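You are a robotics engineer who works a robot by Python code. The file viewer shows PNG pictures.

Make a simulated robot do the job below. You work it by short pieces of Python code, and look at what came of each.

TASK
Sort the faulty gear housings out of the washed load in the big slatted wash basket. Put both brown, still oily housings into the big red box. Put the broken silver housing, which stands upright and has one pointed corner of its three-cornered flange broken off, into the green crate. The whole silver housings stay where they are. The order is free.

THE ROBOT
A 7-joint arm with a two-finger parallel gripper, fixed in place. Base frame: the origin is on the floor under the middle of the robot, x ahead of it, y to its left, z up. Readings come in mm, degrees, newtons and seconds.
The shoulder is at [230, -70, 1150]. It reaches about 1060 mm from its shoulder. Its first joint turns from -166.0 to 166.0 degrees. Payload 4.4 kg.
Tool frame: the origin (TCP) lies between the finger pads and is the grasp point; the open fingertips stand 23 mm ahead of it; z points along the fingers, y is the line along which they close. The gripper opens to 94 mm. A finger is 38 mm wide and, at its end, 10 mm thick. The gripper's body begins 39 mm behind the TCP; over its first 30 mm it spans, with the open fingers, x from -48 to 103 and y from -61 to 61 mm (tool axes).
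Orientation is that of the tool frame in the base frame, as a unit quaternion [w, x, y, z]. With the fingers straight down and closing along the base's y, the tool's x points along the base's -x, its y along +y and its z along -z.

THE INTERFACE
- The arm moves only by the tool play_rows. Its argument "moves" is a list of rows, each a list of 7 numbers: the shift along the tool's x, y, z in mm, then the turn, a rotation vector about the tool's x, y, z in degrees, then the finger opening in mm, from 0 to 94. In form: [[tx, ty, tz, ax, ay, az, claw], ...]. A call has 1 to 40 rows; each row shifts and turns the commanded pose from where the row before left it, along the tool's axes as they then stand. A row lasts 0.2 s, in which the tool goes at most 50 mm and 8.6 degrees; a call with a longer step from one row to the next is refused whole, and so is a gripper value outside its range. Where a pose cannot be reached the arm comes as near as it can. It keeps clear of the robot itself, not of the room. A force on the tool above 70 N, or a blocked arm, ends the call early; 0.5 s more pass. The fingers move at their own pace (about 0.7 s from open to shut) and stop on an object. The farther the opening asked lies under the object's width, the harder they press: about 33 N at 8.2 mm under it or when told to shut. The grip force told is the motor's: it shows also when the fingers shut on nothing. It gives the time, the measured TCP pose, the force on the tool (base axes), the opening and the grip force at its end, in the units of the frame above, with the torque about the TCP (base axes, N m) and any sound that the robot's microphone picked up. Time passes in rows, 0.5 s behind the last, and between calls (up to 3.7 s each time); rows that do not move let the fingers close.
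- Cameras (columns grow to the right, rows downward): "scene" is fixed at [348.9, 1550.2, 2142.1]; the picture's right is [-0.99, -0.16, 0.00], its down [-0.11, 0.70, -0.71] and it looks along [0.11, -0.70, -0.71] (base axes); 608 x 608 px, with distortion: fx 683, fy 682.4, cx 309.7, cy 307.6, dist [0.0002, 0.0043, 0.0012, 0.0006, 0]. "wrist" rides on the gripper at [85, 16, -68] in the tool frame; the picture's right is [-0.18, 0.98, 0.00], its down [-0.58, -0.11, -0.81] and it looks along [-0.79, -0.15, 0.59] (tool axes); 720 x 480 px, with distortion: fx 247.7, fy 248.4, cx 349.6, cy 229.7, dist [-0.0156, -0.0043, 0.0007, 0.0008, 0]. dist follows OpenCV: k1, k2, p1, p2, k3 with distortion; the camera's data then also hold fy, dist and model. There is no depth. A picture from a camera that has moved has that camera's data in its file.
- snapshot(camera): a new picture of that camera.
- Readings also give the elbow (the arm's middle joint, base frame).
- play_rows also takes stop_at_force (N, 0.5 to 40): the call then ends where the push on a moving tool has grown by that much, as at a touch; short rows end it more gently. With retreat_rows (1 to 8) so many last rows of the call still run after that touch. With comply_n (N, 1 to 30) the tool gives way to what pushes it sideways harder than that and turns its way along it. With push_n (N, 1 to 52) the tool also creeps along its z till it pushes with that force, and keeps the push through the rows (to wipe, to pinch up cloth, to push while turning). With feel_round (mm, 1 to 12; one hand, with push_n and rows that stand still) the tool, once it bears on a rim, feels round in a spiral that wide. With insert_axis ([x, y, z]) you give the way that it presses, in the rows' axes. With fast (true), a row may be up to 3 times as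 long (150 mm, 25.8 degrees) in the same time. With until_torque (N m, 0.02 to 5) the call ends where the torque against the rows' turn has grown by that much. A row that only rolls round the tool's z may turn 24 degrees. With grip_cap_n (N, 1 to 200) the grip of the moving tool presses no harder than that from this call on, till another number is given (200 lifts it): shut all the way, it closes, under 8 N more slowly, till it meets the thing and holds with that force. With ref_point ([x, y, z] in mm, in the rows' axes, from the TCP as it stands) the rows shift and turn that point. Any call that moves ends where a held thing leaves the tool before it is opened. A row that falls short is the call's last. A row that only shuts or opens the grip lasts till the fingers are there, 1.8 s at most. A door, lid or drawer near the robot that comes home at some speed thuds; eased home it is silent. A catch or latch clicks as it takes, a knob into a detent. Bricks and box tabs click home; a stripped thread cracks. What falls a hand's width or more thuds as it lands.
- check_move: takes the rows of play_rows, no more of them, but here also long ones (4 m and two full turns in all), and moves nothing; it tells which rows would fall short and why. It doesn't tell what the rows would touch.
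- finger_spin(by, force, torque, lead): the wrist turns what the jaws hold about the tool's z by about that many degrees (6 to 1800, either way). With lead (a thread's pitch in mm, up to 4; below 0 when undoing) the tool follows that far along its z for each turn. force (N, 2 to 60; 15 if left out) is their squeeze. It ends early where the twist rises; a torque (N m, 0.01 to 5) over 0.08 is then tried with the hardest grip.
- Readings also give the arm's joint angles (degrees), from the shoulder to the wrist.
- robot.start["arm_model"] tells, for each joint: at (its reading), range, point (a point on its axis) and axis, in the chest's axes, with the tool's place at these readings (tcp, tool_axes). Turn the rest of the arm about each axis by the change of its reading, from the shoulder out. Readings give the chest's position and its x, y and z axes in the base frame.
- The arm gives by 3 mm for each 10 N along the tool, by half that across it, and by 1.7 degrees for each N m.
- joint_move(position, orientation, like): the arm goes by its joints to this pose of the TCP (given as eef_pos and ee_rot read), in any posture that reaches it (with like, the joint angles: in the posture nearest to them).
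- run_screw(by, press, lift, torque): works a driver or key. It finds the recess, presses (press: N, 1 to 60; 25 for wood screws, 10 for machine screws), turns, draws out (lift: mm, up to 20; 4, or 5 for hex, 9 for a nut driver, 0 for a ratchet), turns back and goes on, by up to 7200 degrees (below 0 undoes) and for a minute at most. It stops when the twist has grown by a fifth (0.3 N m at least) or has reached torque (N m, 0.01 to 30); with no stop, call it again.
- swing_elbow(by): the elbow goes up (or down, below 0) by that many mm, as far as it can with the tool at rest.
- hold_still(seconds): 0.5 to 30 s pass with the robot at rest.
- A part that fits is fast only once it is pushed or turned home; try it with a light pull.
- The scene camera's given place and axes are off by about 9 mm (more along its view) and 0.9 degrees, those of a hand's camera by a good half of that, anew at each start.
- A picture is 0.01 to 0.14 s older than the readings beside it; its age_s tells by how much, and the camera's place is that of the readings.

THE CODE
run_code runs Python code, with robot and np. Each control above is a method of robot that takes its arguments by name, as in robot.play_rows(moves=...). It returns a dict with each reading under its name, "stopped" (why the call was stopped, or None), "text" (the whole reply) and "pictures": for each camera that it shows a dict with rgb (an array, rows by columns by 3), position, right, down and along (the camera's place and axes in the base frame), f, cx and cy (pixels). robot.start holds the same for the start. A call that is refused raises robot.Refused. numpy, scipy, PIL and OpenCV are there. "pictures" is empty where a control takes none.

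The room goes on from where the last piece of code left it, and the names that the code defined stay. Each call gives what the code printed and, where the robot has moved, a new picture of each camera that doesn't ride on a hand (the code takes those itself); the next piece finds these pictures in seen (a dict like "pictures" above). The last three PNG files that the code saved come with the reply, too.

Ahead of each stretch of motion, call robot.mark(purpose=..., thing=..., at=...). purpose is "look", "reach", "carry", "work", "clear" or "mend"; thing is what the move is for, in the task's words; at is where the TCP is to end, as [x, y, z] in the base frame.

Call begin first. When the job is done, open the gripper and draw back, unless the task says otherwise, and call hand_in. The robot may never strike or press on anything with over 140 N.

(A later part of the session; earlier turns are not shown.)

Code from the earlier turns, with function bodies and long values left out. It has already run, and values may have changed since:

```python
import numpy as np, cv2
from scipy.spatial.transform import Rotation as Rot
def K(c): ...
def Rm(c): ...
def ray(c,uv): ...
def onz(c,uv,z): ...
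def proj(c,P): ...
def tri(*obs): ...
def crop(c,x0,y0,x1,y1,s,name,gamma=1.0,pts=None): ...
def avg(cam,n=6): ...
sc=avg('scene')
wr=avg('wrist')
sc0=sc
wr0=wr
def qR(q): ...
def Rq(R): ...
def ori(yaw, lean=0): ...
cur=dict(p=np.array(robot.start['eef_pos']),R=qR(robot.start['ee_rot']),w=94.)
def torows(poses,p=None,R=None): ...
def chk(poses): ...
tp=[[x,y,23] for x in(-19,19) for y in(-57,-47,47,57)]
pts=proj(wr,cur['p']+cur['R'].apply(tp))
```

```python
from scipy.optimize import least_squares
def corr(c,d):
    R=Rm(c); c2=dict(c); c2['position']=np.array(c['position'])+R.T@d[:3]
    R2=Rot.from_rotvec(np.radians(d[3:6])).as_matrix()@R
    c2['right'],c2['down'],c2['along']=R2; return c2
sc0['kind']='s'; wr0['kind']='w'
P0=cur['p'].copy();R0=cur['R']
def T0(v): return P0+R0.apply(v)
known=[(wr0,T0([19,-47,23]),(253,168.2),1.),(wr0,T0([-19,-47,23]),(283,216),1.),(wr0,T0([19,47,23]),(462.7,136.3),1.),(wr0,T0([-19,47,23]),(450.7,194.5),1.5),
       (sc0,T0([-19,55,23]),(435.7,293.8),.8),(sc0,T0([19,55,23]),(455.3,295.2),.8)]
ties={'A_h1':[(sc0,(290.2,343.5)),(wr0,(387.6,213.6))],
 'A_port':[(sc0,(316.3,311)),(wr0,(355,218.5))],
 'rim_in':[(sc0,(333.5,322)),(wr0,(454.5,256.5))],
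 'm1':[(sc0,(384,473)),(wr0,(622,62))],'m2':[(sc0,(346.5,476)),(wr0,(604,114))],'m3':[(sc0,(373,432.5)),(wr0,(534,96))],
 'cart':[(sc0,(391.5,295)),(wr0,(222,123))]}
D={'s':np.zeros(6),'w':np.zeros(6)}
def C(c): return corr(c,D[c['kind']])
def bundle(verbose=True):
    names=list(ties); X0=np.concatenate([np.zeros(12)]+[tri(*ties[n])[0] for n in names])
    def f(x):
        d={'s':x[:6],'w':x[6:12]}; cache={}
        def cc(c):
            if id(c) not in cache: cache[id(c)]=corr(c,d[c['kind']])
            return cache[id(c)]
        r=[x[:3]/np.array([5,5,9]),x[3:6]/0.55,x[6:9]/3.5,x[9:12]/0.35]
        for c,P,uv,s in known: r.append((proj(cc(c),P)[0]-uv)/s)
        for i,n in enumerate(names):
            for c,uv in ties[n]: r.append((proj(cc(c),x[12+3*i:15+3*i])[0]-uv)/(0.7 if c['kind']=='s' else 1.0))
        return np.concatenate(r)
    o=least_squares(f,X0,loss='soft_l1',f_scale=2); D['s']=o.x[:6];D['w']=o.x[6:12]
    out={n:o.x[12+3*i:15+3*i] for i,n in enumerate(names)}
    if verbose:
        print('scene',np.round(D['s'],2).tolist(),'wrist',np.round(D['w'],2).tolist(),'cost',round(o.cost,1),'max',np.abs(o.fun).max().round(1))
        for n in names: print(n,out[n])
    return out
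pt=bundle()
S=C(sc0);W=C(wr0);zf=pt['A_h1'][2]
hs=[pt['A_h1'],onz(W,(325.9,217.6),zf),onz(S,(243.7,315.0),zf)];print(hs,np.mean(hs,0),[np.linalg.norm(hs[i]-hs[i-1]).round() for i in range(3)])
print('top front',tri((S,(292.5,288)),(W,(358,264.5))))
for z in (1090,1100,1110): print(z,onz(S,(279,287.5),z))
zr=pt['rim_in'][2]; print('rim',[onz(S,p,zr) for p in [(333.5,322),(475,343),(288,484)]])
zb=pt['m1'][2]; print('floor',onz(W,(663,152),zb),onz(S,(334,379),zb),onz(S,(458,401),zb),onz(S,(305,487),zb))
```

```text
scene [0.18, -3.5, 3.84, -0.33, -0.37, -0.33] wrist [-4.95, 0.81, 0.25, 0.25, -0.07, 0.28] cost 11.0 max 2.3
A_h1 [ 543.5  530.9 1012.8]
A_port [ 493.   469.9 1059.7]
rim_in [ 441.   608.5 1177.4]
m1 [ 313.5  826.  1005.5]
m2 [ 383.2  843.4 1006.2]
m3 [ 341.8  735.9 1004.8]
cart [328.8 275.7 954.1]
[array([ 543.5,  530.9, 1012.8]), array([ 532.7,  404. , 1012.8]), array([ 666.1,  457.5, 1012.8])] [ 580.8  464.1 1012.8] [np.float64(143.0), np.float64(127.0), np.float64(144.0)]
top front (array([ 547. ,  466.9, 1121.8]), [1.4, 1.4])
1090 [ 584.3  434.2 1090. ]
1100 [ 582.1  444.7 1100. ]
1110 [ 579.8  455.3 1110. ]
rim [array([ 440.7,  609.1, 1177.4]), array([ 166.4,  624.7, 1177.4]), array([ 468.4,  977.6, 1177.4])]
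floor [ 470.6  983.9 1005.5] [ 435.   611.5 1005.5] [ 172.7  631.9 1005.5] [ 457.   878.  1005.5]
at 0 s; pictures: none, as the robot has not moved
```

```python
from scipy.spatial import cKDTree
from scipy.optimize import differential_evolution
def hull_pts():
    pts=[]
    cs=[82*np.array([np.cos(a),np.sin(a)]) for a in np.radians([60,180,300])]
    for i,c in enumerate(cs):
        a0=60+120*i
        for a in np.radians(np.linspace(a0-60,a0+60,7)): pts.append(c+13*np.array([np.cos(a),np.sin(a)]))
        n=13*np.array([np.cos(np.radians(a0+60)),np.sin(np.radians(a0+60))]); c2=cs[(i+1)%3]
        for t in np.linspace(0,1,20)[1:-1]: pts.append(c*(1-t)+c2*t+n)
    for x in np.linspace(54,88,6): pts+= [[x,40],[x,-40]]
    for y in np.linspace(-40,40,11): pts.append([88,y])
    return np.array(pts)
FP=hull_pts()
def r2(a): a=np.radians(a); return np.array([[np.cos(a),-np.sin(a)],[np.sin(a),np.cos(a)]])
def fp(x,y,yaw): return FP@r2(yaw).T+[x,y]
bc=np.array([317,801.]);ba=-3.8
def wall(P,hw=131,hl=180):
    q=(P-bc)@r2(ba); return min((hw-np.abs(q[:,0])).min(),(hl-np.abs(q[:,1])).min())
SH=np.array([230,-70,1149.])
def wd(p,R): return np.linalg.norm(np.array(p)+R.apply([0,0,-177])-SH)
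def cam(x,y,yaw,lean):
    R=ori(yaw,lean); return (np.array([x,y,1112])+R.apply([[105,0,-58],[105,35,-58],[105,0,-90],[105,35,-90]]))[:,:2]
def score(v,lean,pr=False):
    A=fp(*v[:3]);B=fp(*v[3:]);d=cKDTree(A).query(B)[0].min()
    if np.hypot(v[0]-v[3],v[1]-v[4])<130: d=-50
    w=wd([v[0],v[1],1112],ori(v[2],-lean))
    m=[wall(A),wall(B),d,wall(cam(*v[:3],-lean),136,185),wall(cam(*v[3:],0),136,185)]
    if pr: print(lean,v,np.round(m),round(w))
    return -min(m)+max(0,w-870)*2
for lean in (22,28):
  for bb in [(130,230),(-50,60),(60,130)]:
    o=differential_evolution(score,[(220,420),(760,920),(200,330),(220,420),(670,780),bb],args=(lean,),seed=1,maxiter=120,popsize=12,tol=1e-3,polish=False)
    score(o.x,lean,True)
```

```text
22 [384.8 837.7 236.3 287.2 704.6 160.5] [ 12.  12.  12. 106.  12.] 870
22 [371.3 845.1 250.5 281.9 683.5  25.5] [ 10.   6.   5. 106.  54.] 870
22 [251.1 848.5 296.1 375.7 706.4 119.3] [ 8.  8.  8. 96. 99.] 870
28 [382.6 854.2 236.2 289.9 691.6 146.2] [ 15.  15.  15. 100.  25.] 870
28 [260.3 863.7 296.2 326.2 719.9  -3.3] [ 16.  16.  16. 105.  16.] 870
28 [388.1 853.6 236.4 248.5 721.2  60. ] [  9.   9.   9. 106. 119.] 870
at 0 s; pictures: none, as the robot has not moved
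```

```python
from scipy.interpolate import BSpline
cur.update(yaw=180.,lean=0.)
def path(ctrl,v=38,wv=7.0,acc=10,claw=None,vend=None):
    # ctrl: control points [x,y,z,yaw,lean] after the present pose; rounded corners, eased ends
    Q=np.array([[*cur['p'],cur['yaw'],cur['lean']]]+[list(c) for c in ctrl],float); n=len(Q); k=min(2,n-1)
    kn=np.r_[[0]*k,np.linspace(0,1,n-k+1),[1]*k]; X=BSpline(kn,Q,k)(np.linspace(0,1,1500))
    d=np.diff(X,axis=0); ds=np.maximum(np.linalg.norm(d[:,:3],axis=1),np.hypot(d[:,3],d[:,4])*v/wv)+1e-9
    s=np.r_[0,np.cumsum(ds)]; L=s[-1]; sm=(s[1:]+s[:-1])/2
    a2=acc if vend is None else vend
    vel=np.minimum(v,np.minimum(np.sqrt(2*acc*sm),np.sqrt(2*a2*(L-sm))))
    t=np.r_[0,np.cumsum(ds/vel)]; N=max(1,int(np.ceil(t[-1]))); ts=np.linspace(0,t[-1],N+1)[1:]
    Y=np.array([np.interp(ts,t,X[:,i]) for i in range(5)]).T
    w0=cur['w']; w1=w0 if claw is None else claw
    return [(y[:3],ori(y[3],y[4]),w1) for y in Y],Y
def show(r): print(r['text'])
def sync(r,Y=None):
    if r['stopped'] or Y is None:
        cur['p']=np.array(r['eef_pos']);cur['R']=qR(r['ee_rot'])
        x=cur['R'].apply([1,0,0]); yaw=np.degrees(np.arctan2(x[1],x[0])); cur['yaw']=yaw+360*round((cur['yaw' ]-yaw)/360) if Y is None else yaw+360*round((Y[-1][3]-yaw)/360); cur['lean']=np.degrees(np.arcsin(x[2]))
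    else:
        cur['p']=Y[-1][:3].copy();cur['yaw'],cur['lean']=Y[-1][3:5];cur['R']=ori(*Y[-1][3:5])
def go(ctrl,dry=False,claw=None,v=38,wv=7.0,acc=10,vend=None,**kw):
    poses,Y=path(ctrl,v,wv,acc,claw,vend); rows=torows(poses)
    c=robot.check_move(moves=rows)['text'] if len(rows)<=40 else 'too many'
    print(len(rows),'rows;',c,'max wrist dist',round(max(wd(p,R) for p,R,_ in poses)))
    if dry: return Y
    assert c.startswith('every row')
    r=robot.play_rows(moves=rows,**kw); cur['w']=rows[-1][6]; sync(r,Y); show(r); cur['last']=r; return r
def wpic(n=4):
    p=avg('wrist',n);p['kind']='w';p['tcp']=np.array(cur['last']['eef_pos']);p['R']=qR(cur['last']['ee_rot']);return p
def spic(n=4):
    p=avg('scene',n);p['kind']='s';return p
gA=np.array([578,467,1118.]); RA=ori(178,-28)
pre=gA-RA.apply([0,0,85]); print(pre)
robot.mark(purpose='reach',thing='first brown oily housing',at=gA.tolist())
r=go([[440,472,1268,178,-22],[*pre,178,-28]])
wr1=wpic(); sc1=spic()
crop(wr1,0,0,720,480,2,'a.png',0.75)
crop(wr1,260,90,460,290,5,'b.png',0.7)
```

```text
[ 538.1  468.4 1193.1]
13 rows; every row is in reach max wrist dist 654
time: 3.8
eef_pos: [537.9, 468.8, 1194.6]
ee_rot: [0.241, 0.015, 0.97, -0.005]
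ft_force: [0.3, -0.3, 0.3]
torque: [-0.01, -0.03, 0.0]
width: 94.1
grasp_force: 0.0
joint angles: [-78.8, 24.2, -14.4, 102.2, -27.8, 46.8, 85.9]
elbow: [286.0, 153.3, 1557.6]
joints allow a turn about the tool's z of: [100.0, -280.0]
chest position: [231.2, 0.4, 1148.7]
chest axes: [[1.0, 0.0, -0.001], [0.0, 1.0, -0.0006], [0.001, 0.0006, 1.0]]
at 4 s; pictures: scene, a.png, b.png
```

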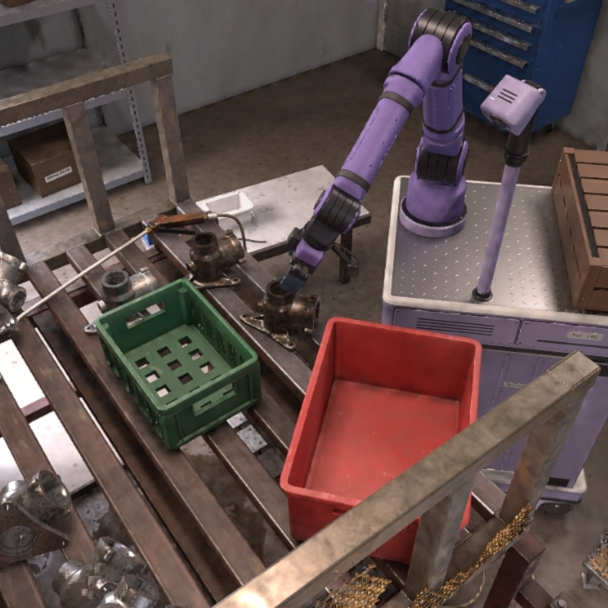

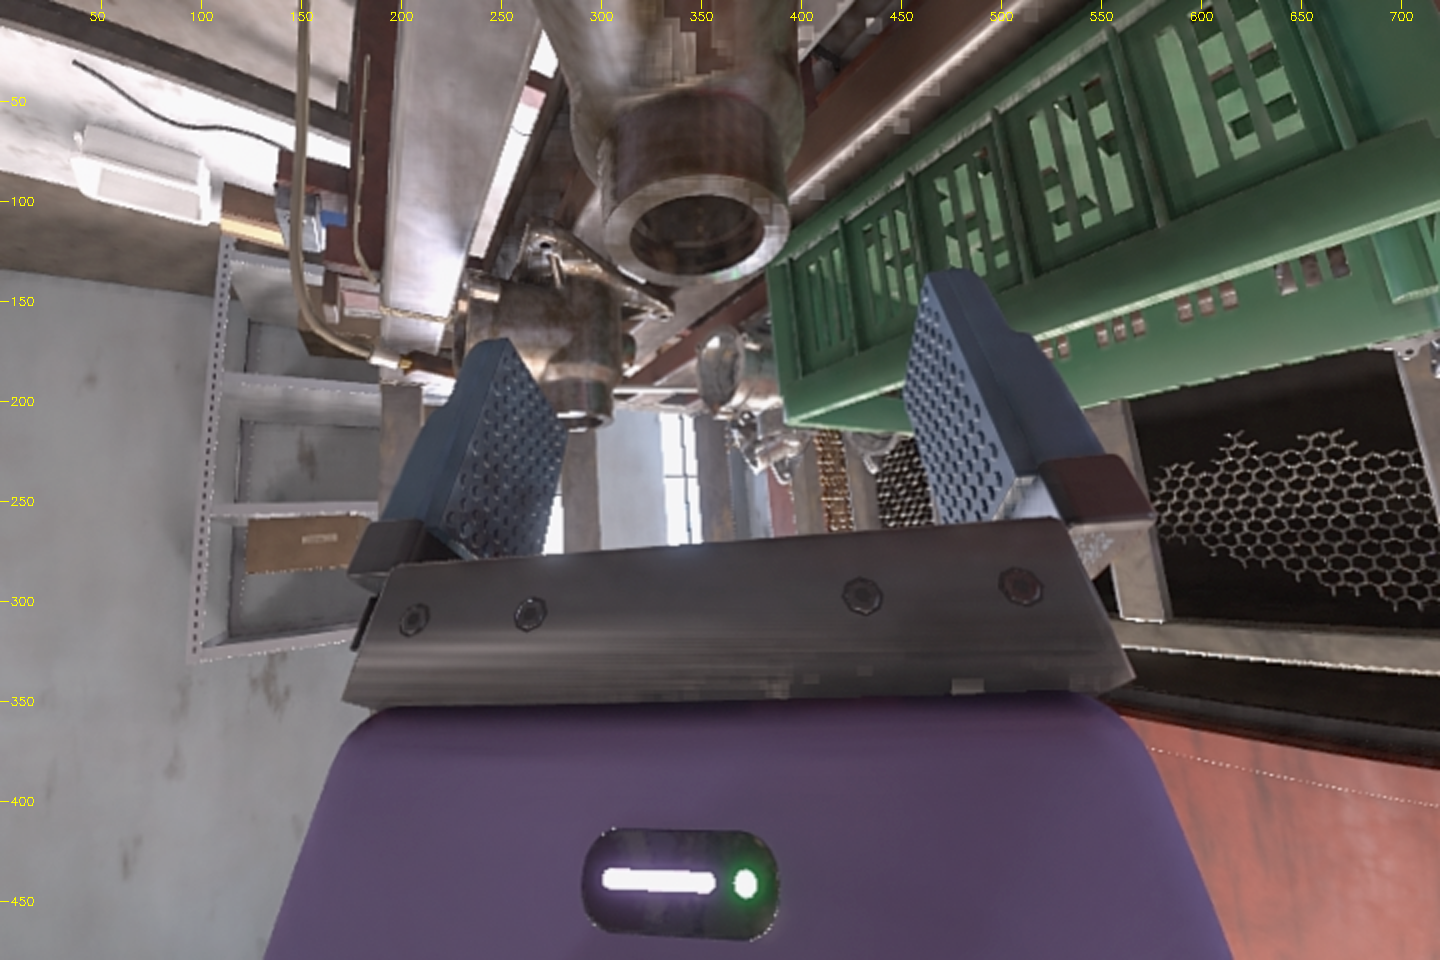

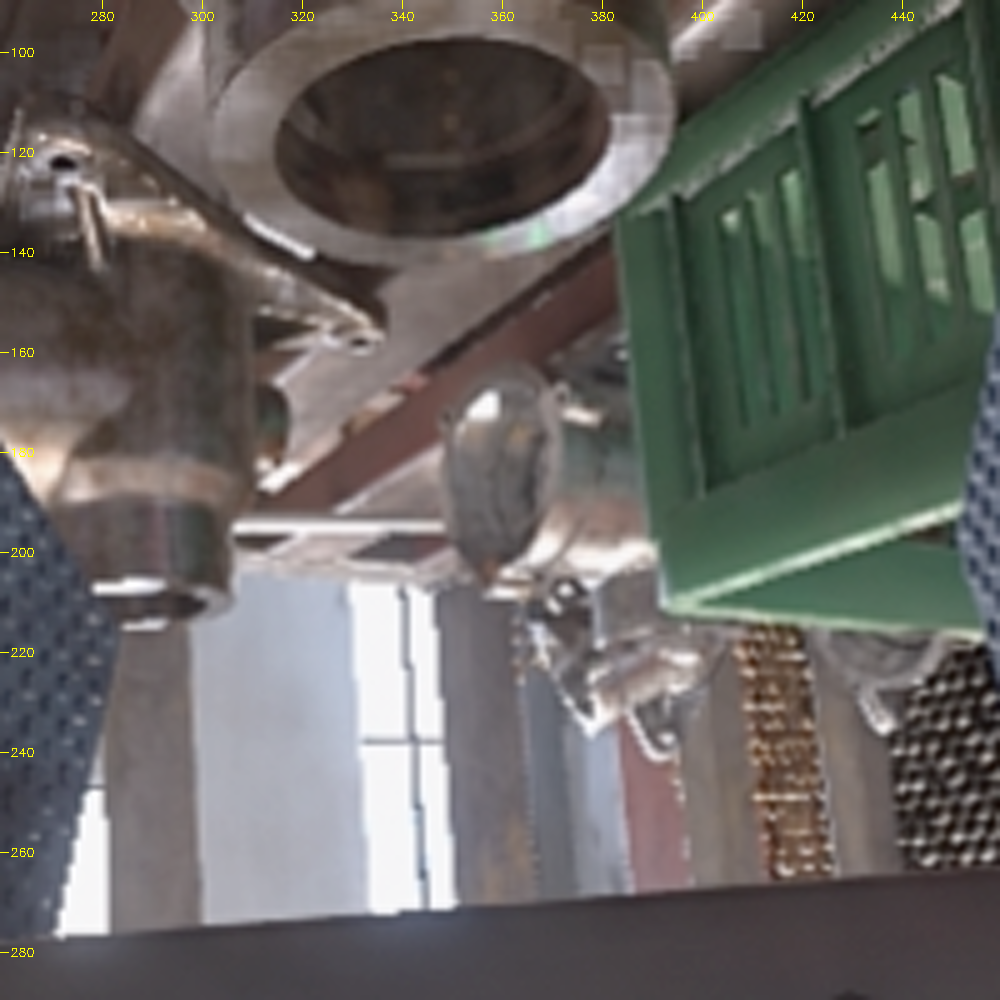

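```python
ties['A_top']=[(sc0,(279,287.7)),(wr1,(348,115.3))]
ties['B_h1']=[(sc0,(234.7,279.3)),(wr1,(271.5,121.5))]
ties['B_top']=[(sc0,(203,238.5)),(wr1,(288.5,210))]
ties['crate1']=[(sc0,(181,278)),(wr1,(394,211))]
pt=bundle()
def fitcircle(obs,x0):
    def f(x):
        a=np.linspace(0,2*np.pi,720); r=[]
        for c,uvs,k in obs:
            P=np.c_[x[0]+x[3+k]*np.cos(a),x[1]+x[3+k]*np.sin(a),np.full_like(a,x[2])]
            q=proj(C(c),P); 
            for uv in uvs:
                i=np.linalg.norm(q-uv,axis=1).argmin(); t=q[(i+1)%720]-q[i-1]; t/=np.linalg.norm(t); d=np.array(uv)-q[i]; r.append(t[0]*d[1]-t[1]*d[0])
        return np.array(r)
    o=least_squares(f,x0,diff_step=1e-4); return o.x,np.abs(o.fun).max()
obsA=[(wr1,[(301.5,117),(394.5,111),(348,142),(348,87.5)],0),(wr1,[(314,119),(381.5,113.5),(348,136.5),(348,97)],1),
      (sc0,[(265.5,288),(292.7,288),(279,278),(279,297)],0),(sc0,[(269.5,287.5),(288.3,287.5),(279,280.7),(279,294)],1),(wr0,[(358,264)],0)]
print(fitcircle(obsA,[578,467,1120,30,21]))
a=np.linspace(0,2*np.pi,36)
x,_=fitcircle(obsA,[578,467,1120,30,21]); topA=x[:3]
def ring(c,r,dz): return np.c_[c[0]+r*np.cos(a),c[1]+r*np.sin(a),np.full_like(a,c[2]+dz)]
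crop(wr1,250,0,450,160,5,'a.png',0.7,proj(C(wr1),np.r_[ring(topA,x[3],0),ring(topA,x[3],-28),ring(topA,38,-38)]))
tb=pt['B_top']
crop(wr1,210,100,350,230,7,'b.png',0.7,proj(C(wr1),np.r_[ring(tb,x[3],0),ring(tb,x[3],-28),ring(tb,38,-38)]))
P1=wr1['tcp'];R1=wr1['R']
crop(sc1,260,230,370,330,8,'c.png',0.7,proj(C(sc1),P1+R1.apply([[-19,55,23],[19,55,23]])))
```

```text
scene [0.31, -3.25, 3.1, -0.36, -0.36, -0.4] wrist [-4.9, 0.77, 0.24, 0.27, -0.04, 0.25] cost 11.4 max 2.2
A_h1 [ 543.8  530.6 1012.9]
A_port [ 493.2  469.7 1059.8]
rim_in [ 441.1  608.4 1177.5]
m1 [ 313.9  826.1 1005.4]
m2 [ 383.6  843.4 1006.1]
m3 [ 342.1  735.9 1004.7]
cart [328.8 275.5 954.1]
A_top [ 578.4  462.2 1116.2]
B_h1 [ 715.8  336.3 1011.9]
B_top [ 787.6  322.8 1119.6]
crate1 [ 791.5  486.6 1139.8]
(array([ 578.5,  462. , 1119.1,   30.4,   22.2]), np.float64(0.6963994027188994))
at 4 s; pictures: a.png, b.png, c.png
```

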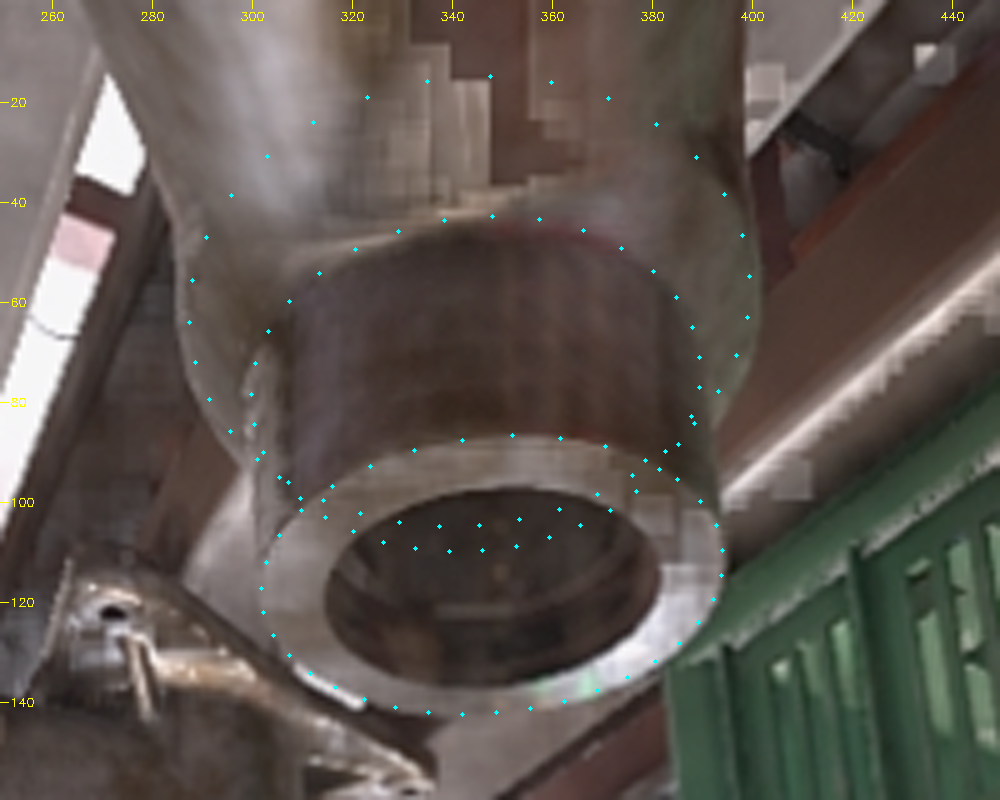

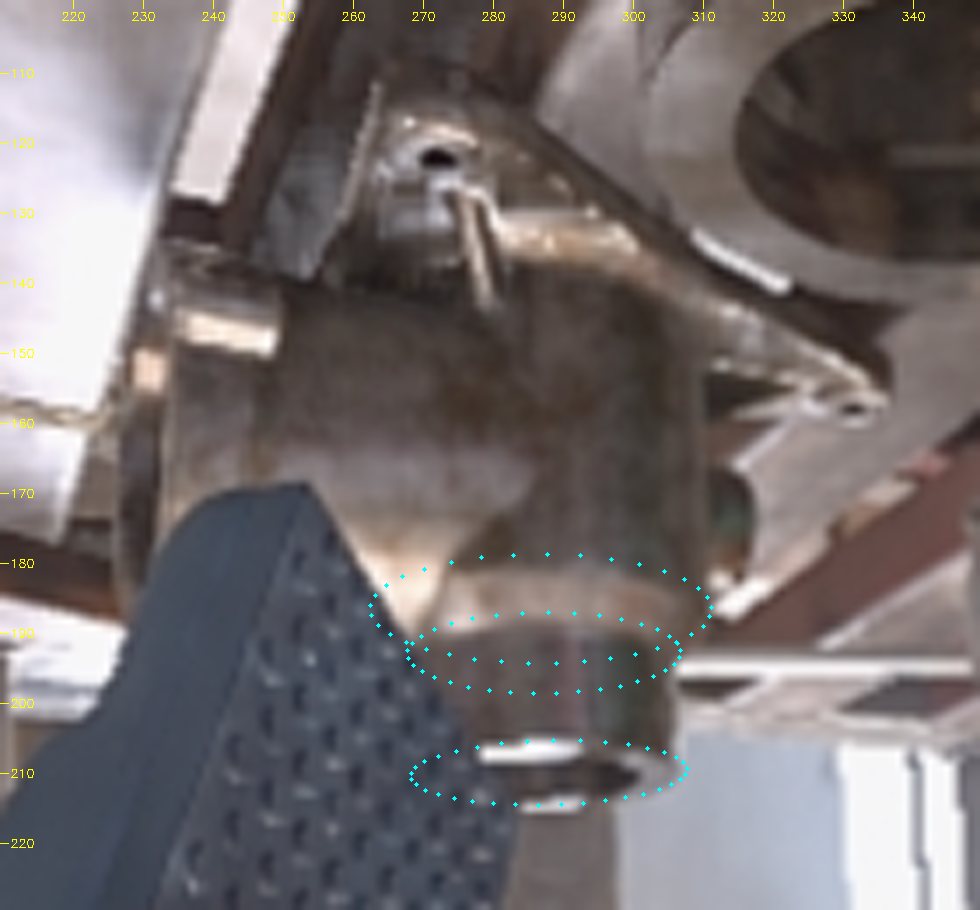

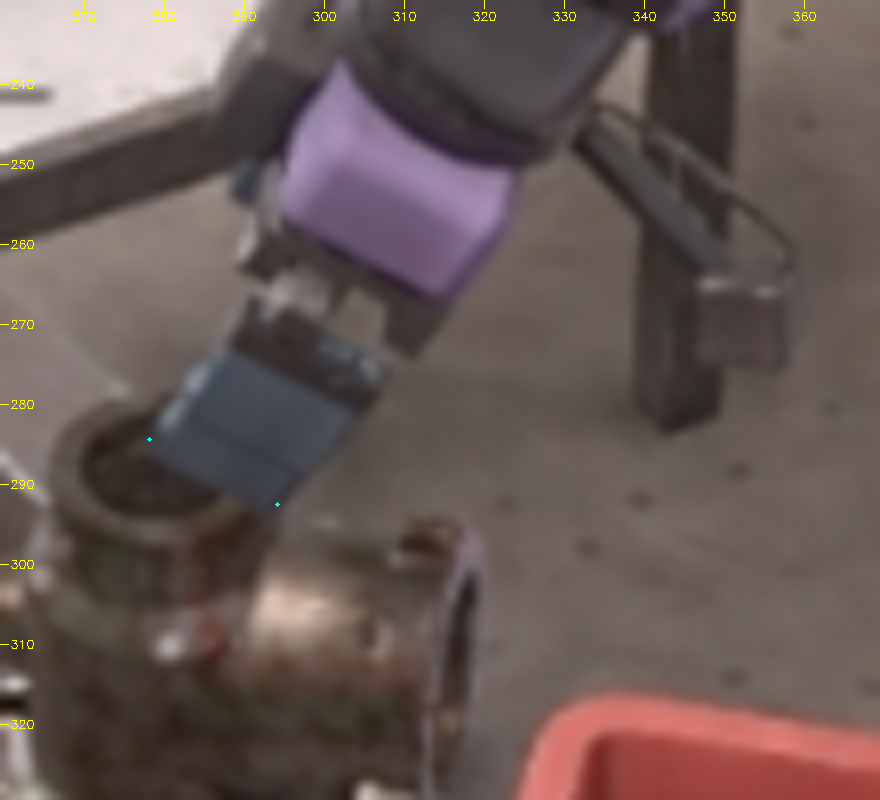

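```python
gA=np.array([580.5,462,1121.])
robot.mark(purpose='reach',thing='first brown oily housing',at=gA.tolist())
r=go([[560,462,1159,176,-28],[*gA,176,-28]],v=25,acc=8,vend=5)
def grip(w):
    r=robot.play_rows(moves=[[0,0,0,0,0,0,w]]); cur['w']=w; cur['last']=r; show(r); return r
if not r['stopped'] and np.linalg.norm(r['ft_force'])<5:
    r=grip(0)
wr2=wpic(); sc2=spic()
crop(wr2,0,0,720,480,2,'a.png',0.75)
crop(sc2,225,230,365,360,7,'c.png',0.7)
```

```text
8 rows; every row is in reach max wrist dist 619
time: 5.6
eef_pos: [580.7, 463.1, 1121.9]
ee_rot: [0.242, 0.03, 0.97, -0.009]
ft_force: [0.2, 0.0, 0.0]
torque: [0.01, 0.01, 0.0]
width: 94.1
grasp_force: 0.0
joint angles: [-75.6, 31.0, -15.8, 103.2, -28.7, 38.7, 87.7]
elbow: [308.1, 191.9, 1527.7]
joints allow a turn about the tool's z of: [100.0, -280.0]
chest position: [231.2, 0.5, 1148.7]
chest axes: [[1.0, 0.0, -0.0011], [0.0, 1.0, -0.0007], [0.0011, 0.0007, 1.0]]
time: 6.7
eef_pos: [580.2, 463.5, 1121.9]
ee_rot: [0.241, 0.03, 0.97, -0.009]
ft_force: [-2.0, -2.5, -0.2]
mean force: [-0.83, -1.28, 0.09]
torque: [0.14, -0.1, 0.06]
width: 61.8
grasp_force: 33.0
joint angles: [-75.6, 31.0, -15.7, 103.1, -28.6, 38.9, 87.6]
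elbow: [308.1, 191.9, 1527.7]
joints allow a turn about the tool's z of: [100.0, -280.0]
chest position: [231.2, 0.4, 1148.7]
chest axes: [[1.0, 0.0, -0.0011], [0.0, 1.0, -0.0006], [0.0011, 0.0006, 1.0]]
at 7 s; pictures: scene, a.png, c.png
```

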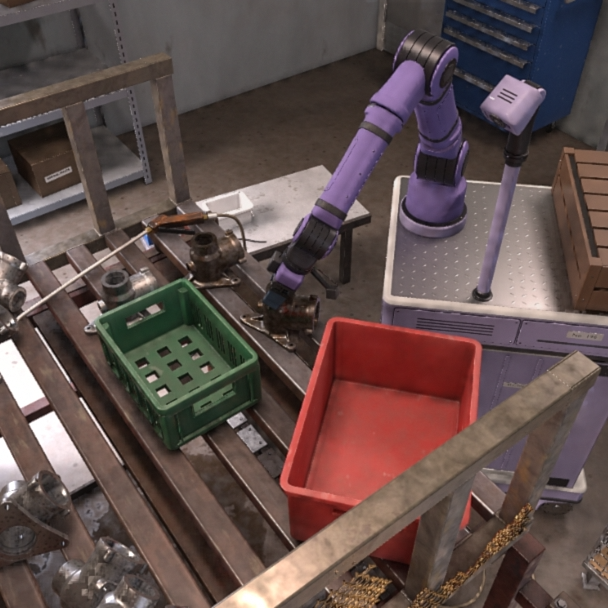

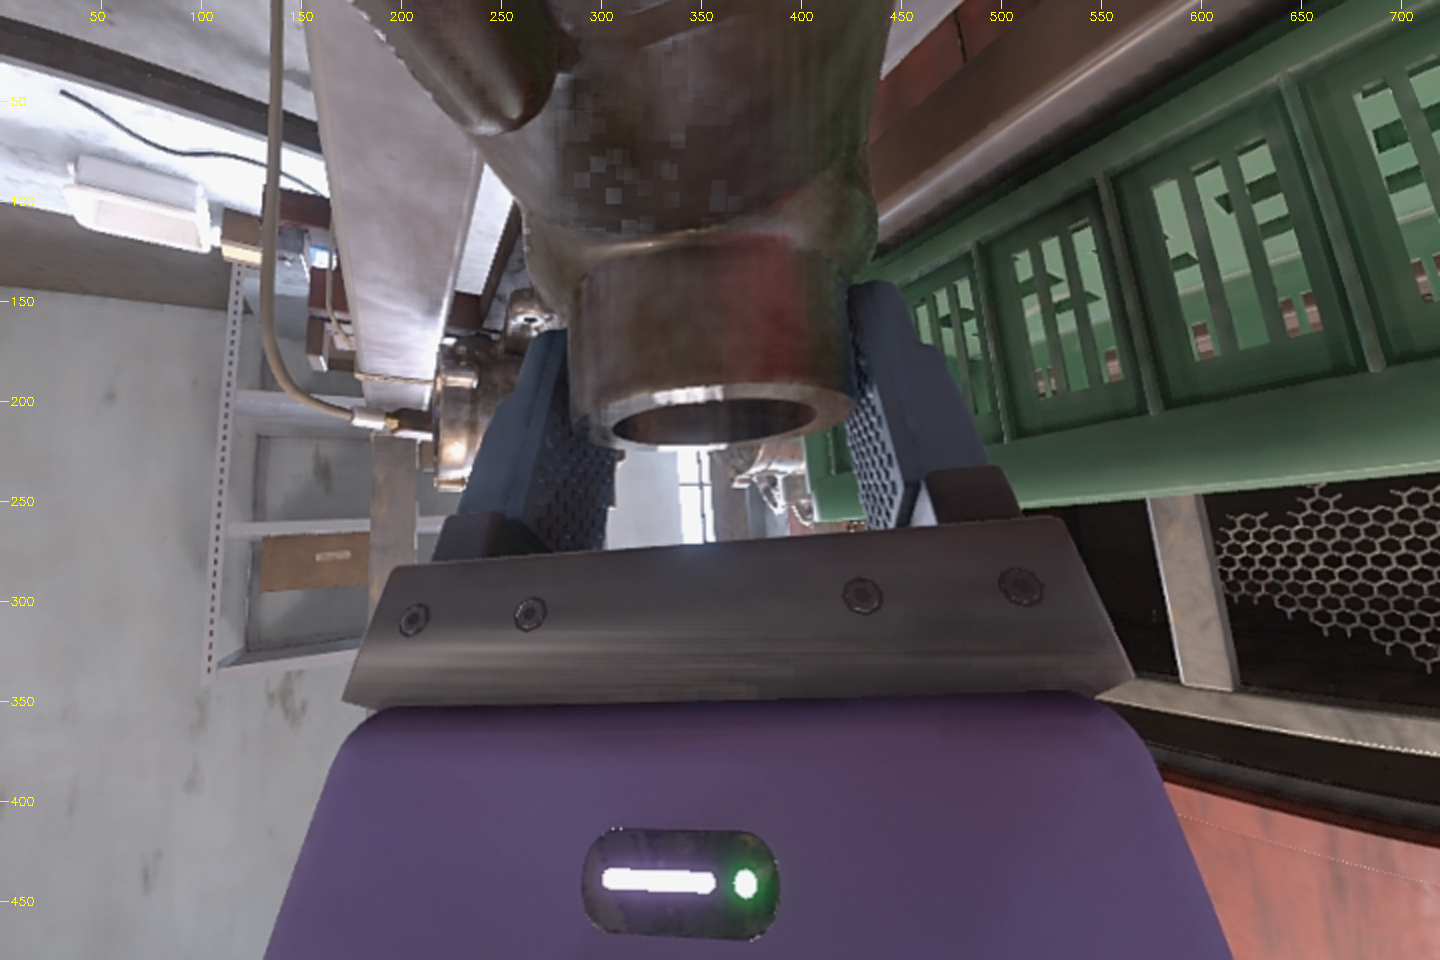

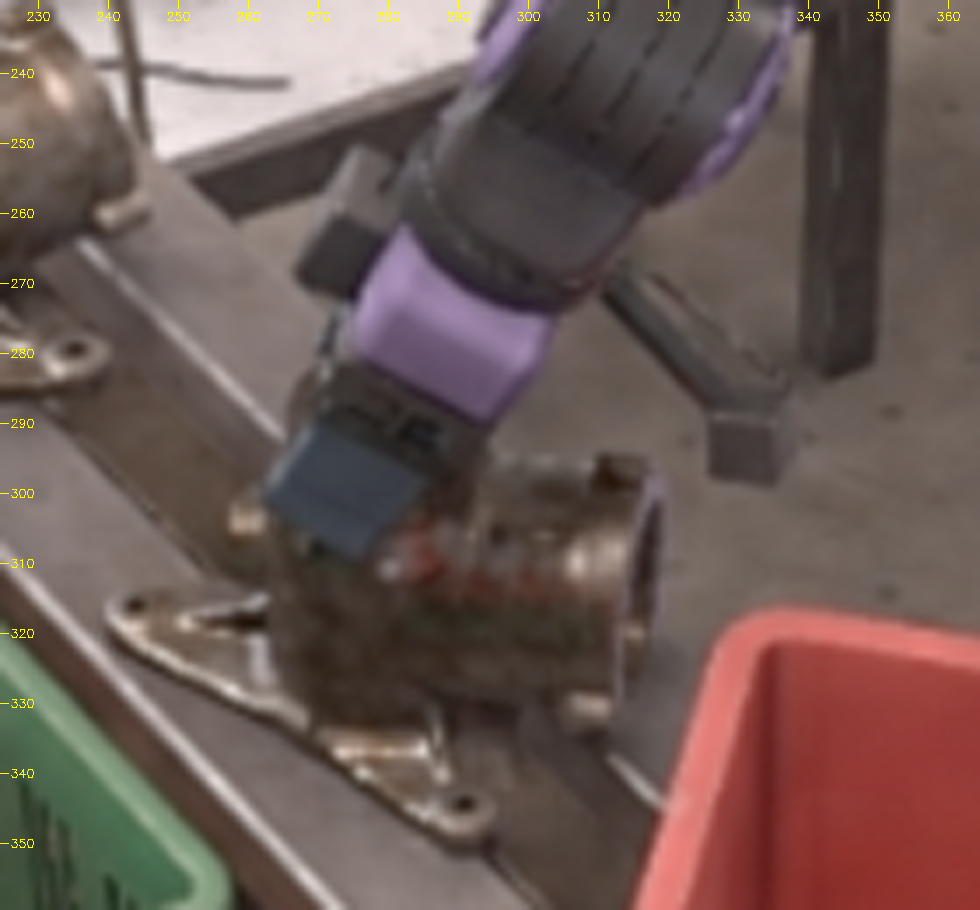

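```python
robot.mark(purpose='carry',thing='first brown oily housing to the big red box',at=[378,850,1126])
r=go([[580.5,462,1171,176,-28]],v=20,acc=6)
wr3=wpic(); sc3=spic()
crop(wr3,0,0,720,480,2,'a.png',0.75)
crop(sc3,225,210,365,360,6,'c.png',0.7)
```

```text
6 rows; every row is in reach max wrist dist 627
time: 8.2
eef_pos: [579.1, 464.3, 1172.0]
ee_rot: [0.242, 0.032, 0.97, -0.008]
ft_force: [-1.0, 1.2, -12.2]
torque: [0.0, -0.18, 0.0]
width: 61.8
grasp_force: 33.3
joint angles: [-75.2, 27.2, -15.0, 101.0, -27.5, 44.1, 84.7]
elbow: [304.0, 166.7, 1545.2]
joints allow a turn about the tool's z of: [100.0, -280.0]
chest position: [231.0, -0.2, 1148.3]
chest axes: [[1.0, 0.0, -0.0013], [0.0, 1.0, -0.0009], [0.0013, 0.0009, 1.0]]
at 8 s; pictures: scene, a.png, c.png
```

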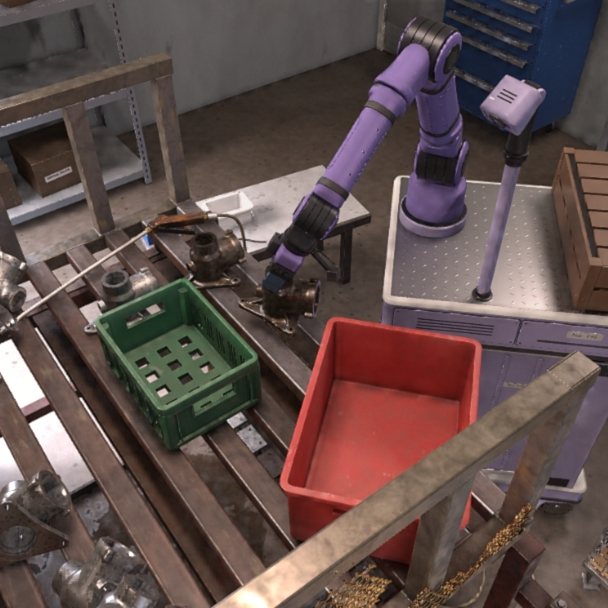

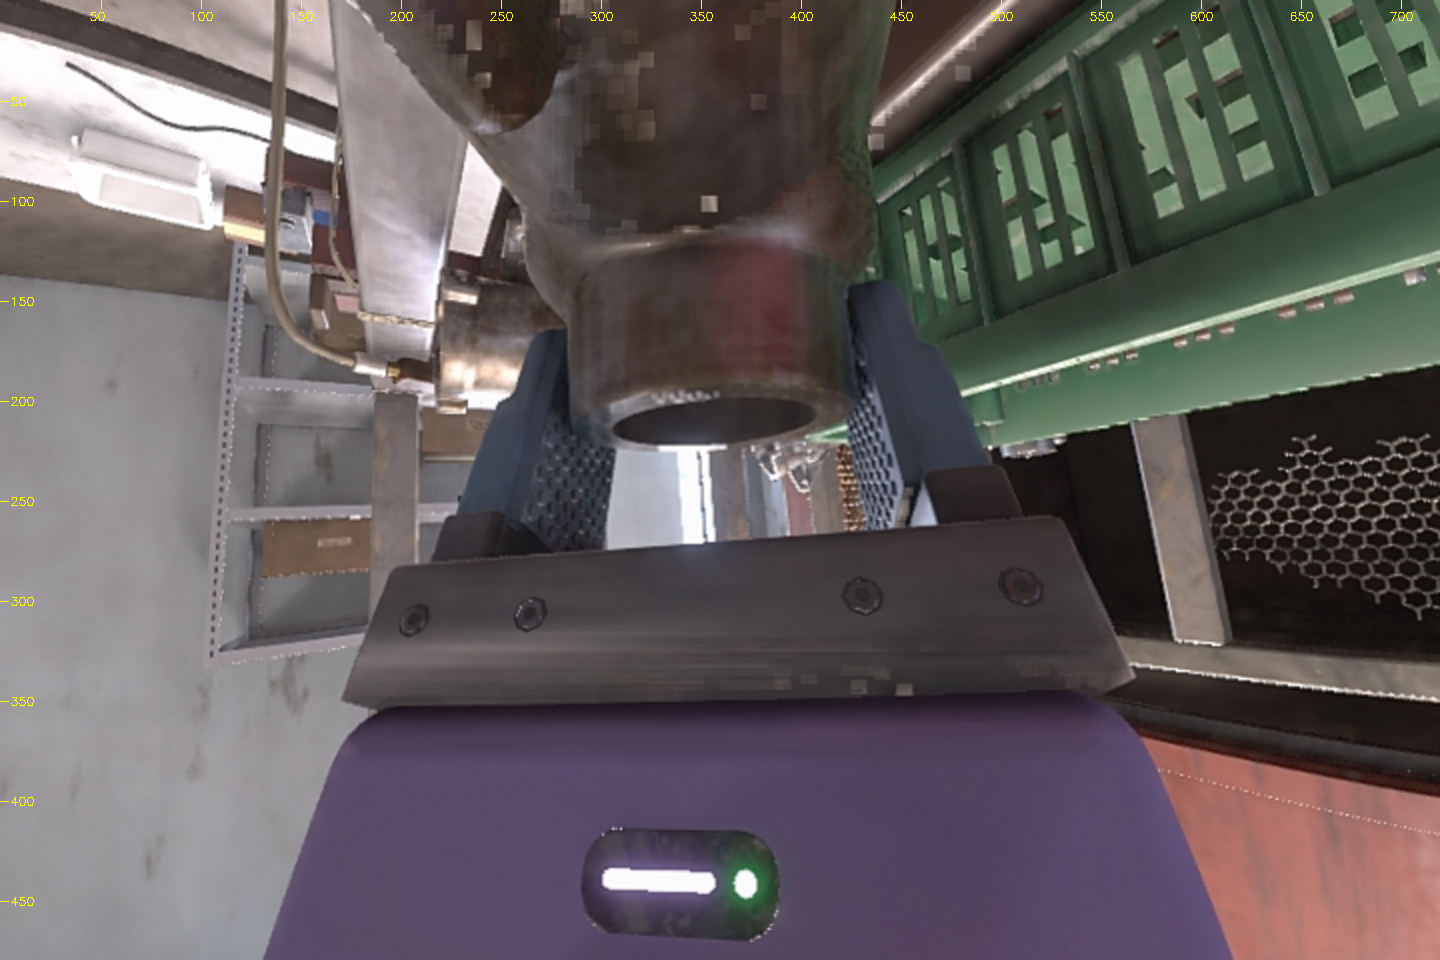

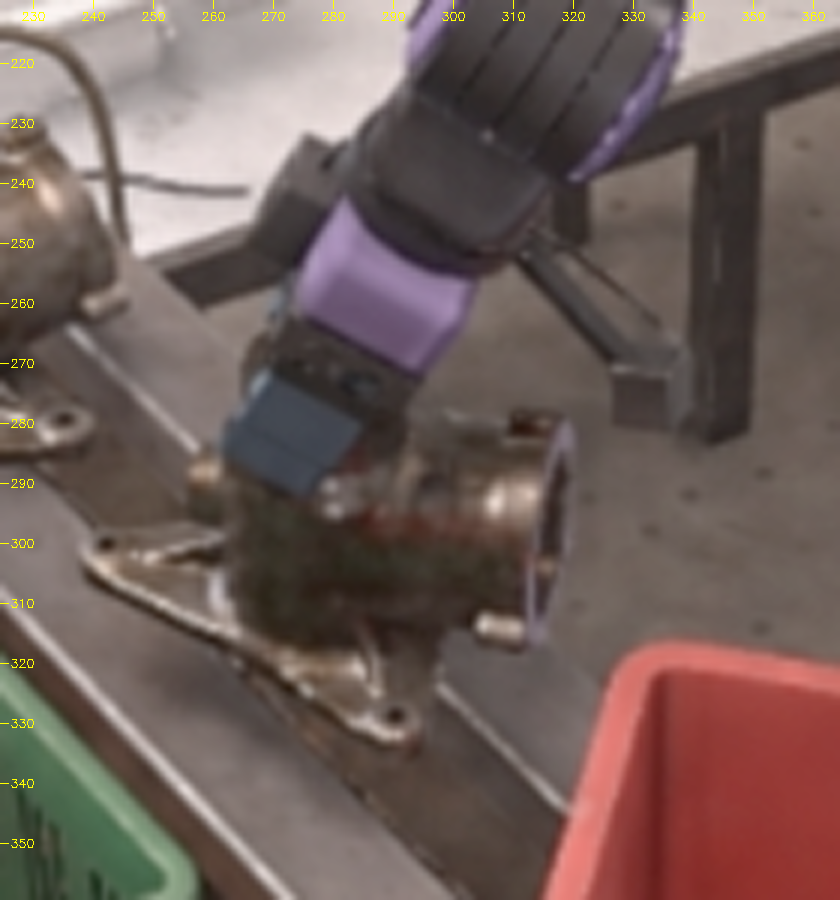

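```python
S=C(sc0);W=C(wr0)
zr=pt['rim_in'][2]; rim=[onz(S,p,zr) for p in [(333.5,322),(475,343),(288,484)]]; print('rim',rim)
zb=1005.4; print('floor',onz(W,(663,152),zb),onz(S,(334,379),zb),onz(S,(458,401),zb),onz(S,(305,487),zb))
def boxpts():
    P=[]
    for z in np.arange(1005,1179,6):
        for hw,hl in ([(133,182)] if z<1165 else [(135,184),(141,190),(147,196)]):
            for t in np.linspace(-1,1,70): P+=[[hw*t,hl,z],[hw*t,-hl,z],[hw,hl*t,z],[-hw,hl*t,z]]
    P=np.array(P); P[:,:2]=P[:,:2]@r2(ba).T+bc; return P
BOX=cKDTree(boxpts())
# housing model, origin at the neck top, port along +X
an=np.linspace(0,2*np.pi,24,endpoint=False)
HM=np.r_[np.c_[FP[:78],np.full(78,-119)],np.c_[FP[:78],np.full(78,-107)],
   np.concatenate([np.c_[np.full(24,x),(42 if x>70 else 37)*np.cos(an),-59+(42 if x>70 else 37)*np.sin(an)] for x in (30,50,72,88)]),
   np.concatenate([np.c_[r*np.cos(an),r*np.sin(an),np.full(24,z)] for r,z in ((31,0),(31,-20),(38,-36),(38,-60),(38,-90))]),[[-50,0,-59]]]
def hpts(top,yaw): return Rot.from_euler('z',yaw,degrees=True).apply(HM)+top
GM=np.array([[x,y,z] for x in(-25,0,25) for y in(-61,-30,0,30,61) for z in(-39,-70,-100)]+[[x,y,z] for x in(-19,19) for y in(-60,60) for z in(23,0,-20)]+
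   [[x,y,z] for x in(80,105) for y in(2,32) for z in(-56,-90)]+[[-48,y,z] for y in(-20,20) for z in(-50,-100)]+[[48*np.cos(t),48*np.sin(t),z] for t in an for z in(-110,-150,-190)],float)
def clear(Y,trees,held=None):
    out=[]
    for y in Y:
        R=ori(y[3],y[4]); P=[y[:3]+R.apply(GM)]
        if held is not None: P.append(y[:3]+R.apply(held))
        out.append([round(t.query(p)[0].min()) for p in P for t in trees])
    return np.array(out)
heldA=ori(176,-28).inv().apply(hpts(topA,176)-gA)
ctrl=[[575,470,1335,182,-28],[470,620,1340,210,-28],[362,775,1335,236,-28],[372,828,1225,236,-28]]
Y=go(ctrl,dry=True,v=34,acc=7); print(np.c_[Y,clear(Y,[BOX],heldA)])
chk([([*y[:3]],ori(*y[3:]),0) for y in Y[::3]]+[([372,828,1225],ori(236,-28),0),([378,855,1150],ori(236,-28),0),([378,858,1120],ori(236,-28),0)])
print(wd([378,858,1126],ori(236,-28)),wd([378,855,1150],ori(236,-28)))
```

```text
rim [array([ 440.9,  608.9, 1177.5]), array([ 166.4,  625. , 1177.5]), array([ 468.8,  977.6, 1177.5])]
floor [ 471.3  984.1 1005.4] [ 435.4  611.2 1005.4] [ 172.9  632.  1005.4] [ 457.6  877.9 1005.4]
23 rows; every row is in reach max wrist dist 866
[[ 580.4  462.2 1175.2  176.2  -28.    95.   106. ]
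 [ 579.9  462.9 1185.6  176.6  -28.    95.   102. ]
 [ 578.9  464.3 1202.5  177.3  -28.    99.    97. ]
 [ 576.9  467.2 1225.6  178.5  -28.   108.    92. ]
 [ 573.   472.8 1254.6  180.3  -28.   123.    85. ]
 [ 566.3  482.4 1285.   182.9  -28.   142.    69. ]
 [ 555.8  497.3 1311.9  186.4  -28.   149.    54. ]
 [ 540.8  518.9 1330.7  191.   -28.   149.    44. ]
 [ 522.6  544.8 1337.5  196.   -28.   144.    44. ]
 [ 503.9  571.5 1338.2  200.9  -28.   138.    44. ]
 [ 485.3  598.2 1338.6  205.8  -28.   136.    45. ]
 [ 466.6  625.  1338.7  210.5  -28.   137.    45. ]
 [ 447.9  651.7 1338.5  215.2  -28.   139.    45. ]
 [ 429.3  678.4 1338.   219.8  -28.   136.    44. ]
 [ 410.8  705.2 1337.   224.3  -28.   135.    43. ]
 [ 394.2  732.4 1330.5  228.4  -28.   129.    37. ]
 [ 381.7  758.7 1316.1  231.7  -28.   116.    24. ]
 [ 374.1  782.3 1295.1  234.   -28.    97.    21. ]
 [ 370.9  800.8 1272.1  235.2  -28.    77.    25. ]
 [ 370.5  813.4 1252.6  235.8  -28.    61.    27. ]
 [ 371.   821.5 1237.9  236.   -28.    49.    27. ]
 [ 371.7  826.2 1228.6  236.   -28.    42.    27. ]
 [ 372.   828.  1225.   236.   -28.    40.    27. ]]
every row is in reach
875.295841208257 876.3393594625388
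at 8 s; pictures: scene
```

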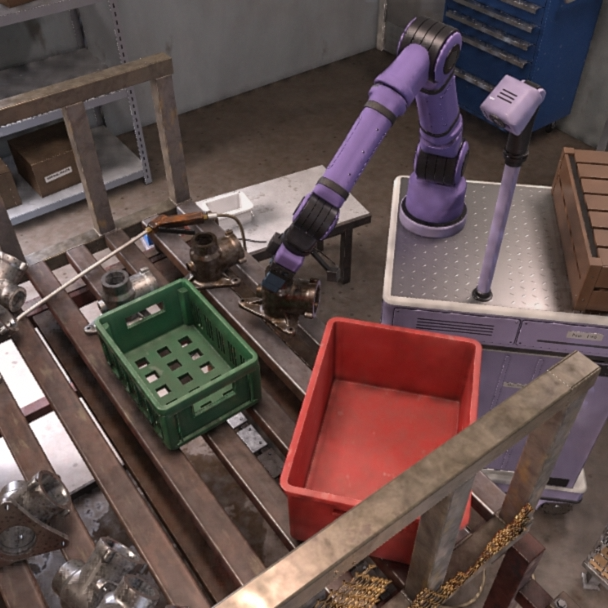

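```python
ctrl=[[575,470,1335,182,-28],[465,620,1340,212,-28],[352,775,1340,236,-28],[368,835,1220,236,-28],[376,855,1150,236,-28]]
Y=go(ctrl,dry=True,v=34,acc=7); cl=clear(Y,[BOX],heldA); print(cl.min(0))
assert cl.min()>18
r=go(ctrl,v=34,acc=7,vend=5)
wr4=wpic(); sc4=spic()
crop(wr4,0,0,720,480,2,'a.png',0.75)
hp=np.array(r['eef_pos'])+qR(r['ee_rot']).apply(heldA[:156])
crop(sc4,260,300,500,540,4,'c.png',0.7,proj(C(sc4),hp[78:156]))
```

```text
25 rows; every row is in reach max wrist dist 876
[12 24]
Traceback (most recent call last):
  File "code14", line 4, in <module>
    assert cl.min()>18
           ^^^^^^^^^^^
AssertionError
at 8 s; pictures: scene
```

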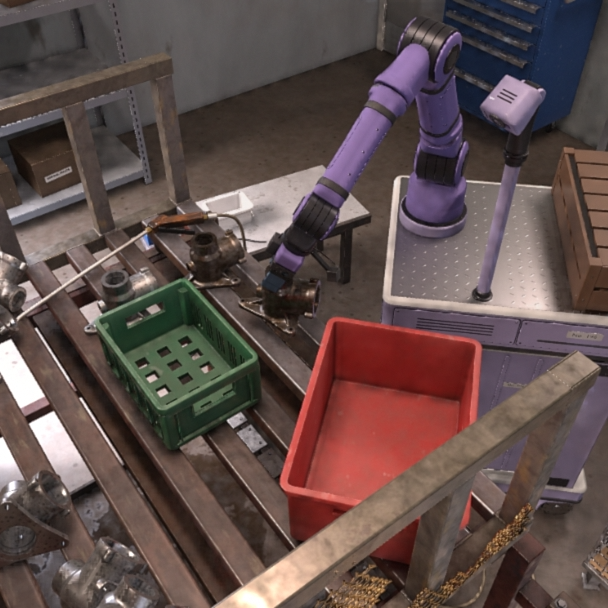

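```python
ctrl=[[575,470,1335,182,-28],[465,620,1340,212,-28],[352,775,1340,236,-28],[365,835,1220,236,-28],[370,856,1150,236,-28]]
Y=go(ctrl,dry=True,v=34,acc=7); cl=clear(Y,[BOX],heldA); print(cl.min(0))
assert cl.min()>15
r=go(ctrl,v=34,acc=7,vend=5)
wr4=wpic(); sc4=spic()
crop(wr4,0,0,720,480,2,'a.png',0.75)
hp=np.array(r['eef_pos'])+qR(r['ee_rot']).apply(heldA[:156])
crop(sc4,260,300,500,540,4,'c.png',0.7,proj(C(sc4),hp[78:156]))
```

```text
25 rows; every row is in reach max wrist dist 876
[18 30]
26 rows; every row is in reach max wrist dist 876
time: 14.5
eef_pos: [368.0, 856.8, 1151.1]
ee_rot: [0.214, -0.456, 0.856, 0.115]
ft_force: [0.0, 0.0, -12.2]
torque: [0.14, -0.07, -0.02]
width: 61.8
grasp_force: 33.4
joint angles: [-82.3, 66.6, 7.0, 27.7, -21.6, 61.7, 33.9]
elbow: [284.0, 372.2, 1297.2]
joints allow a turn about the tool's z of: [140.0, -210.0]
chest position: [231.8, 2.2, 1149.3]
chest axes: [[1.0, 0.0, -0.0011], [0.0, 1.0, -0.0016], [0.0011, 0.0016, 1.0]]
at 14 s; pictures: scene, a.png, c.png
```

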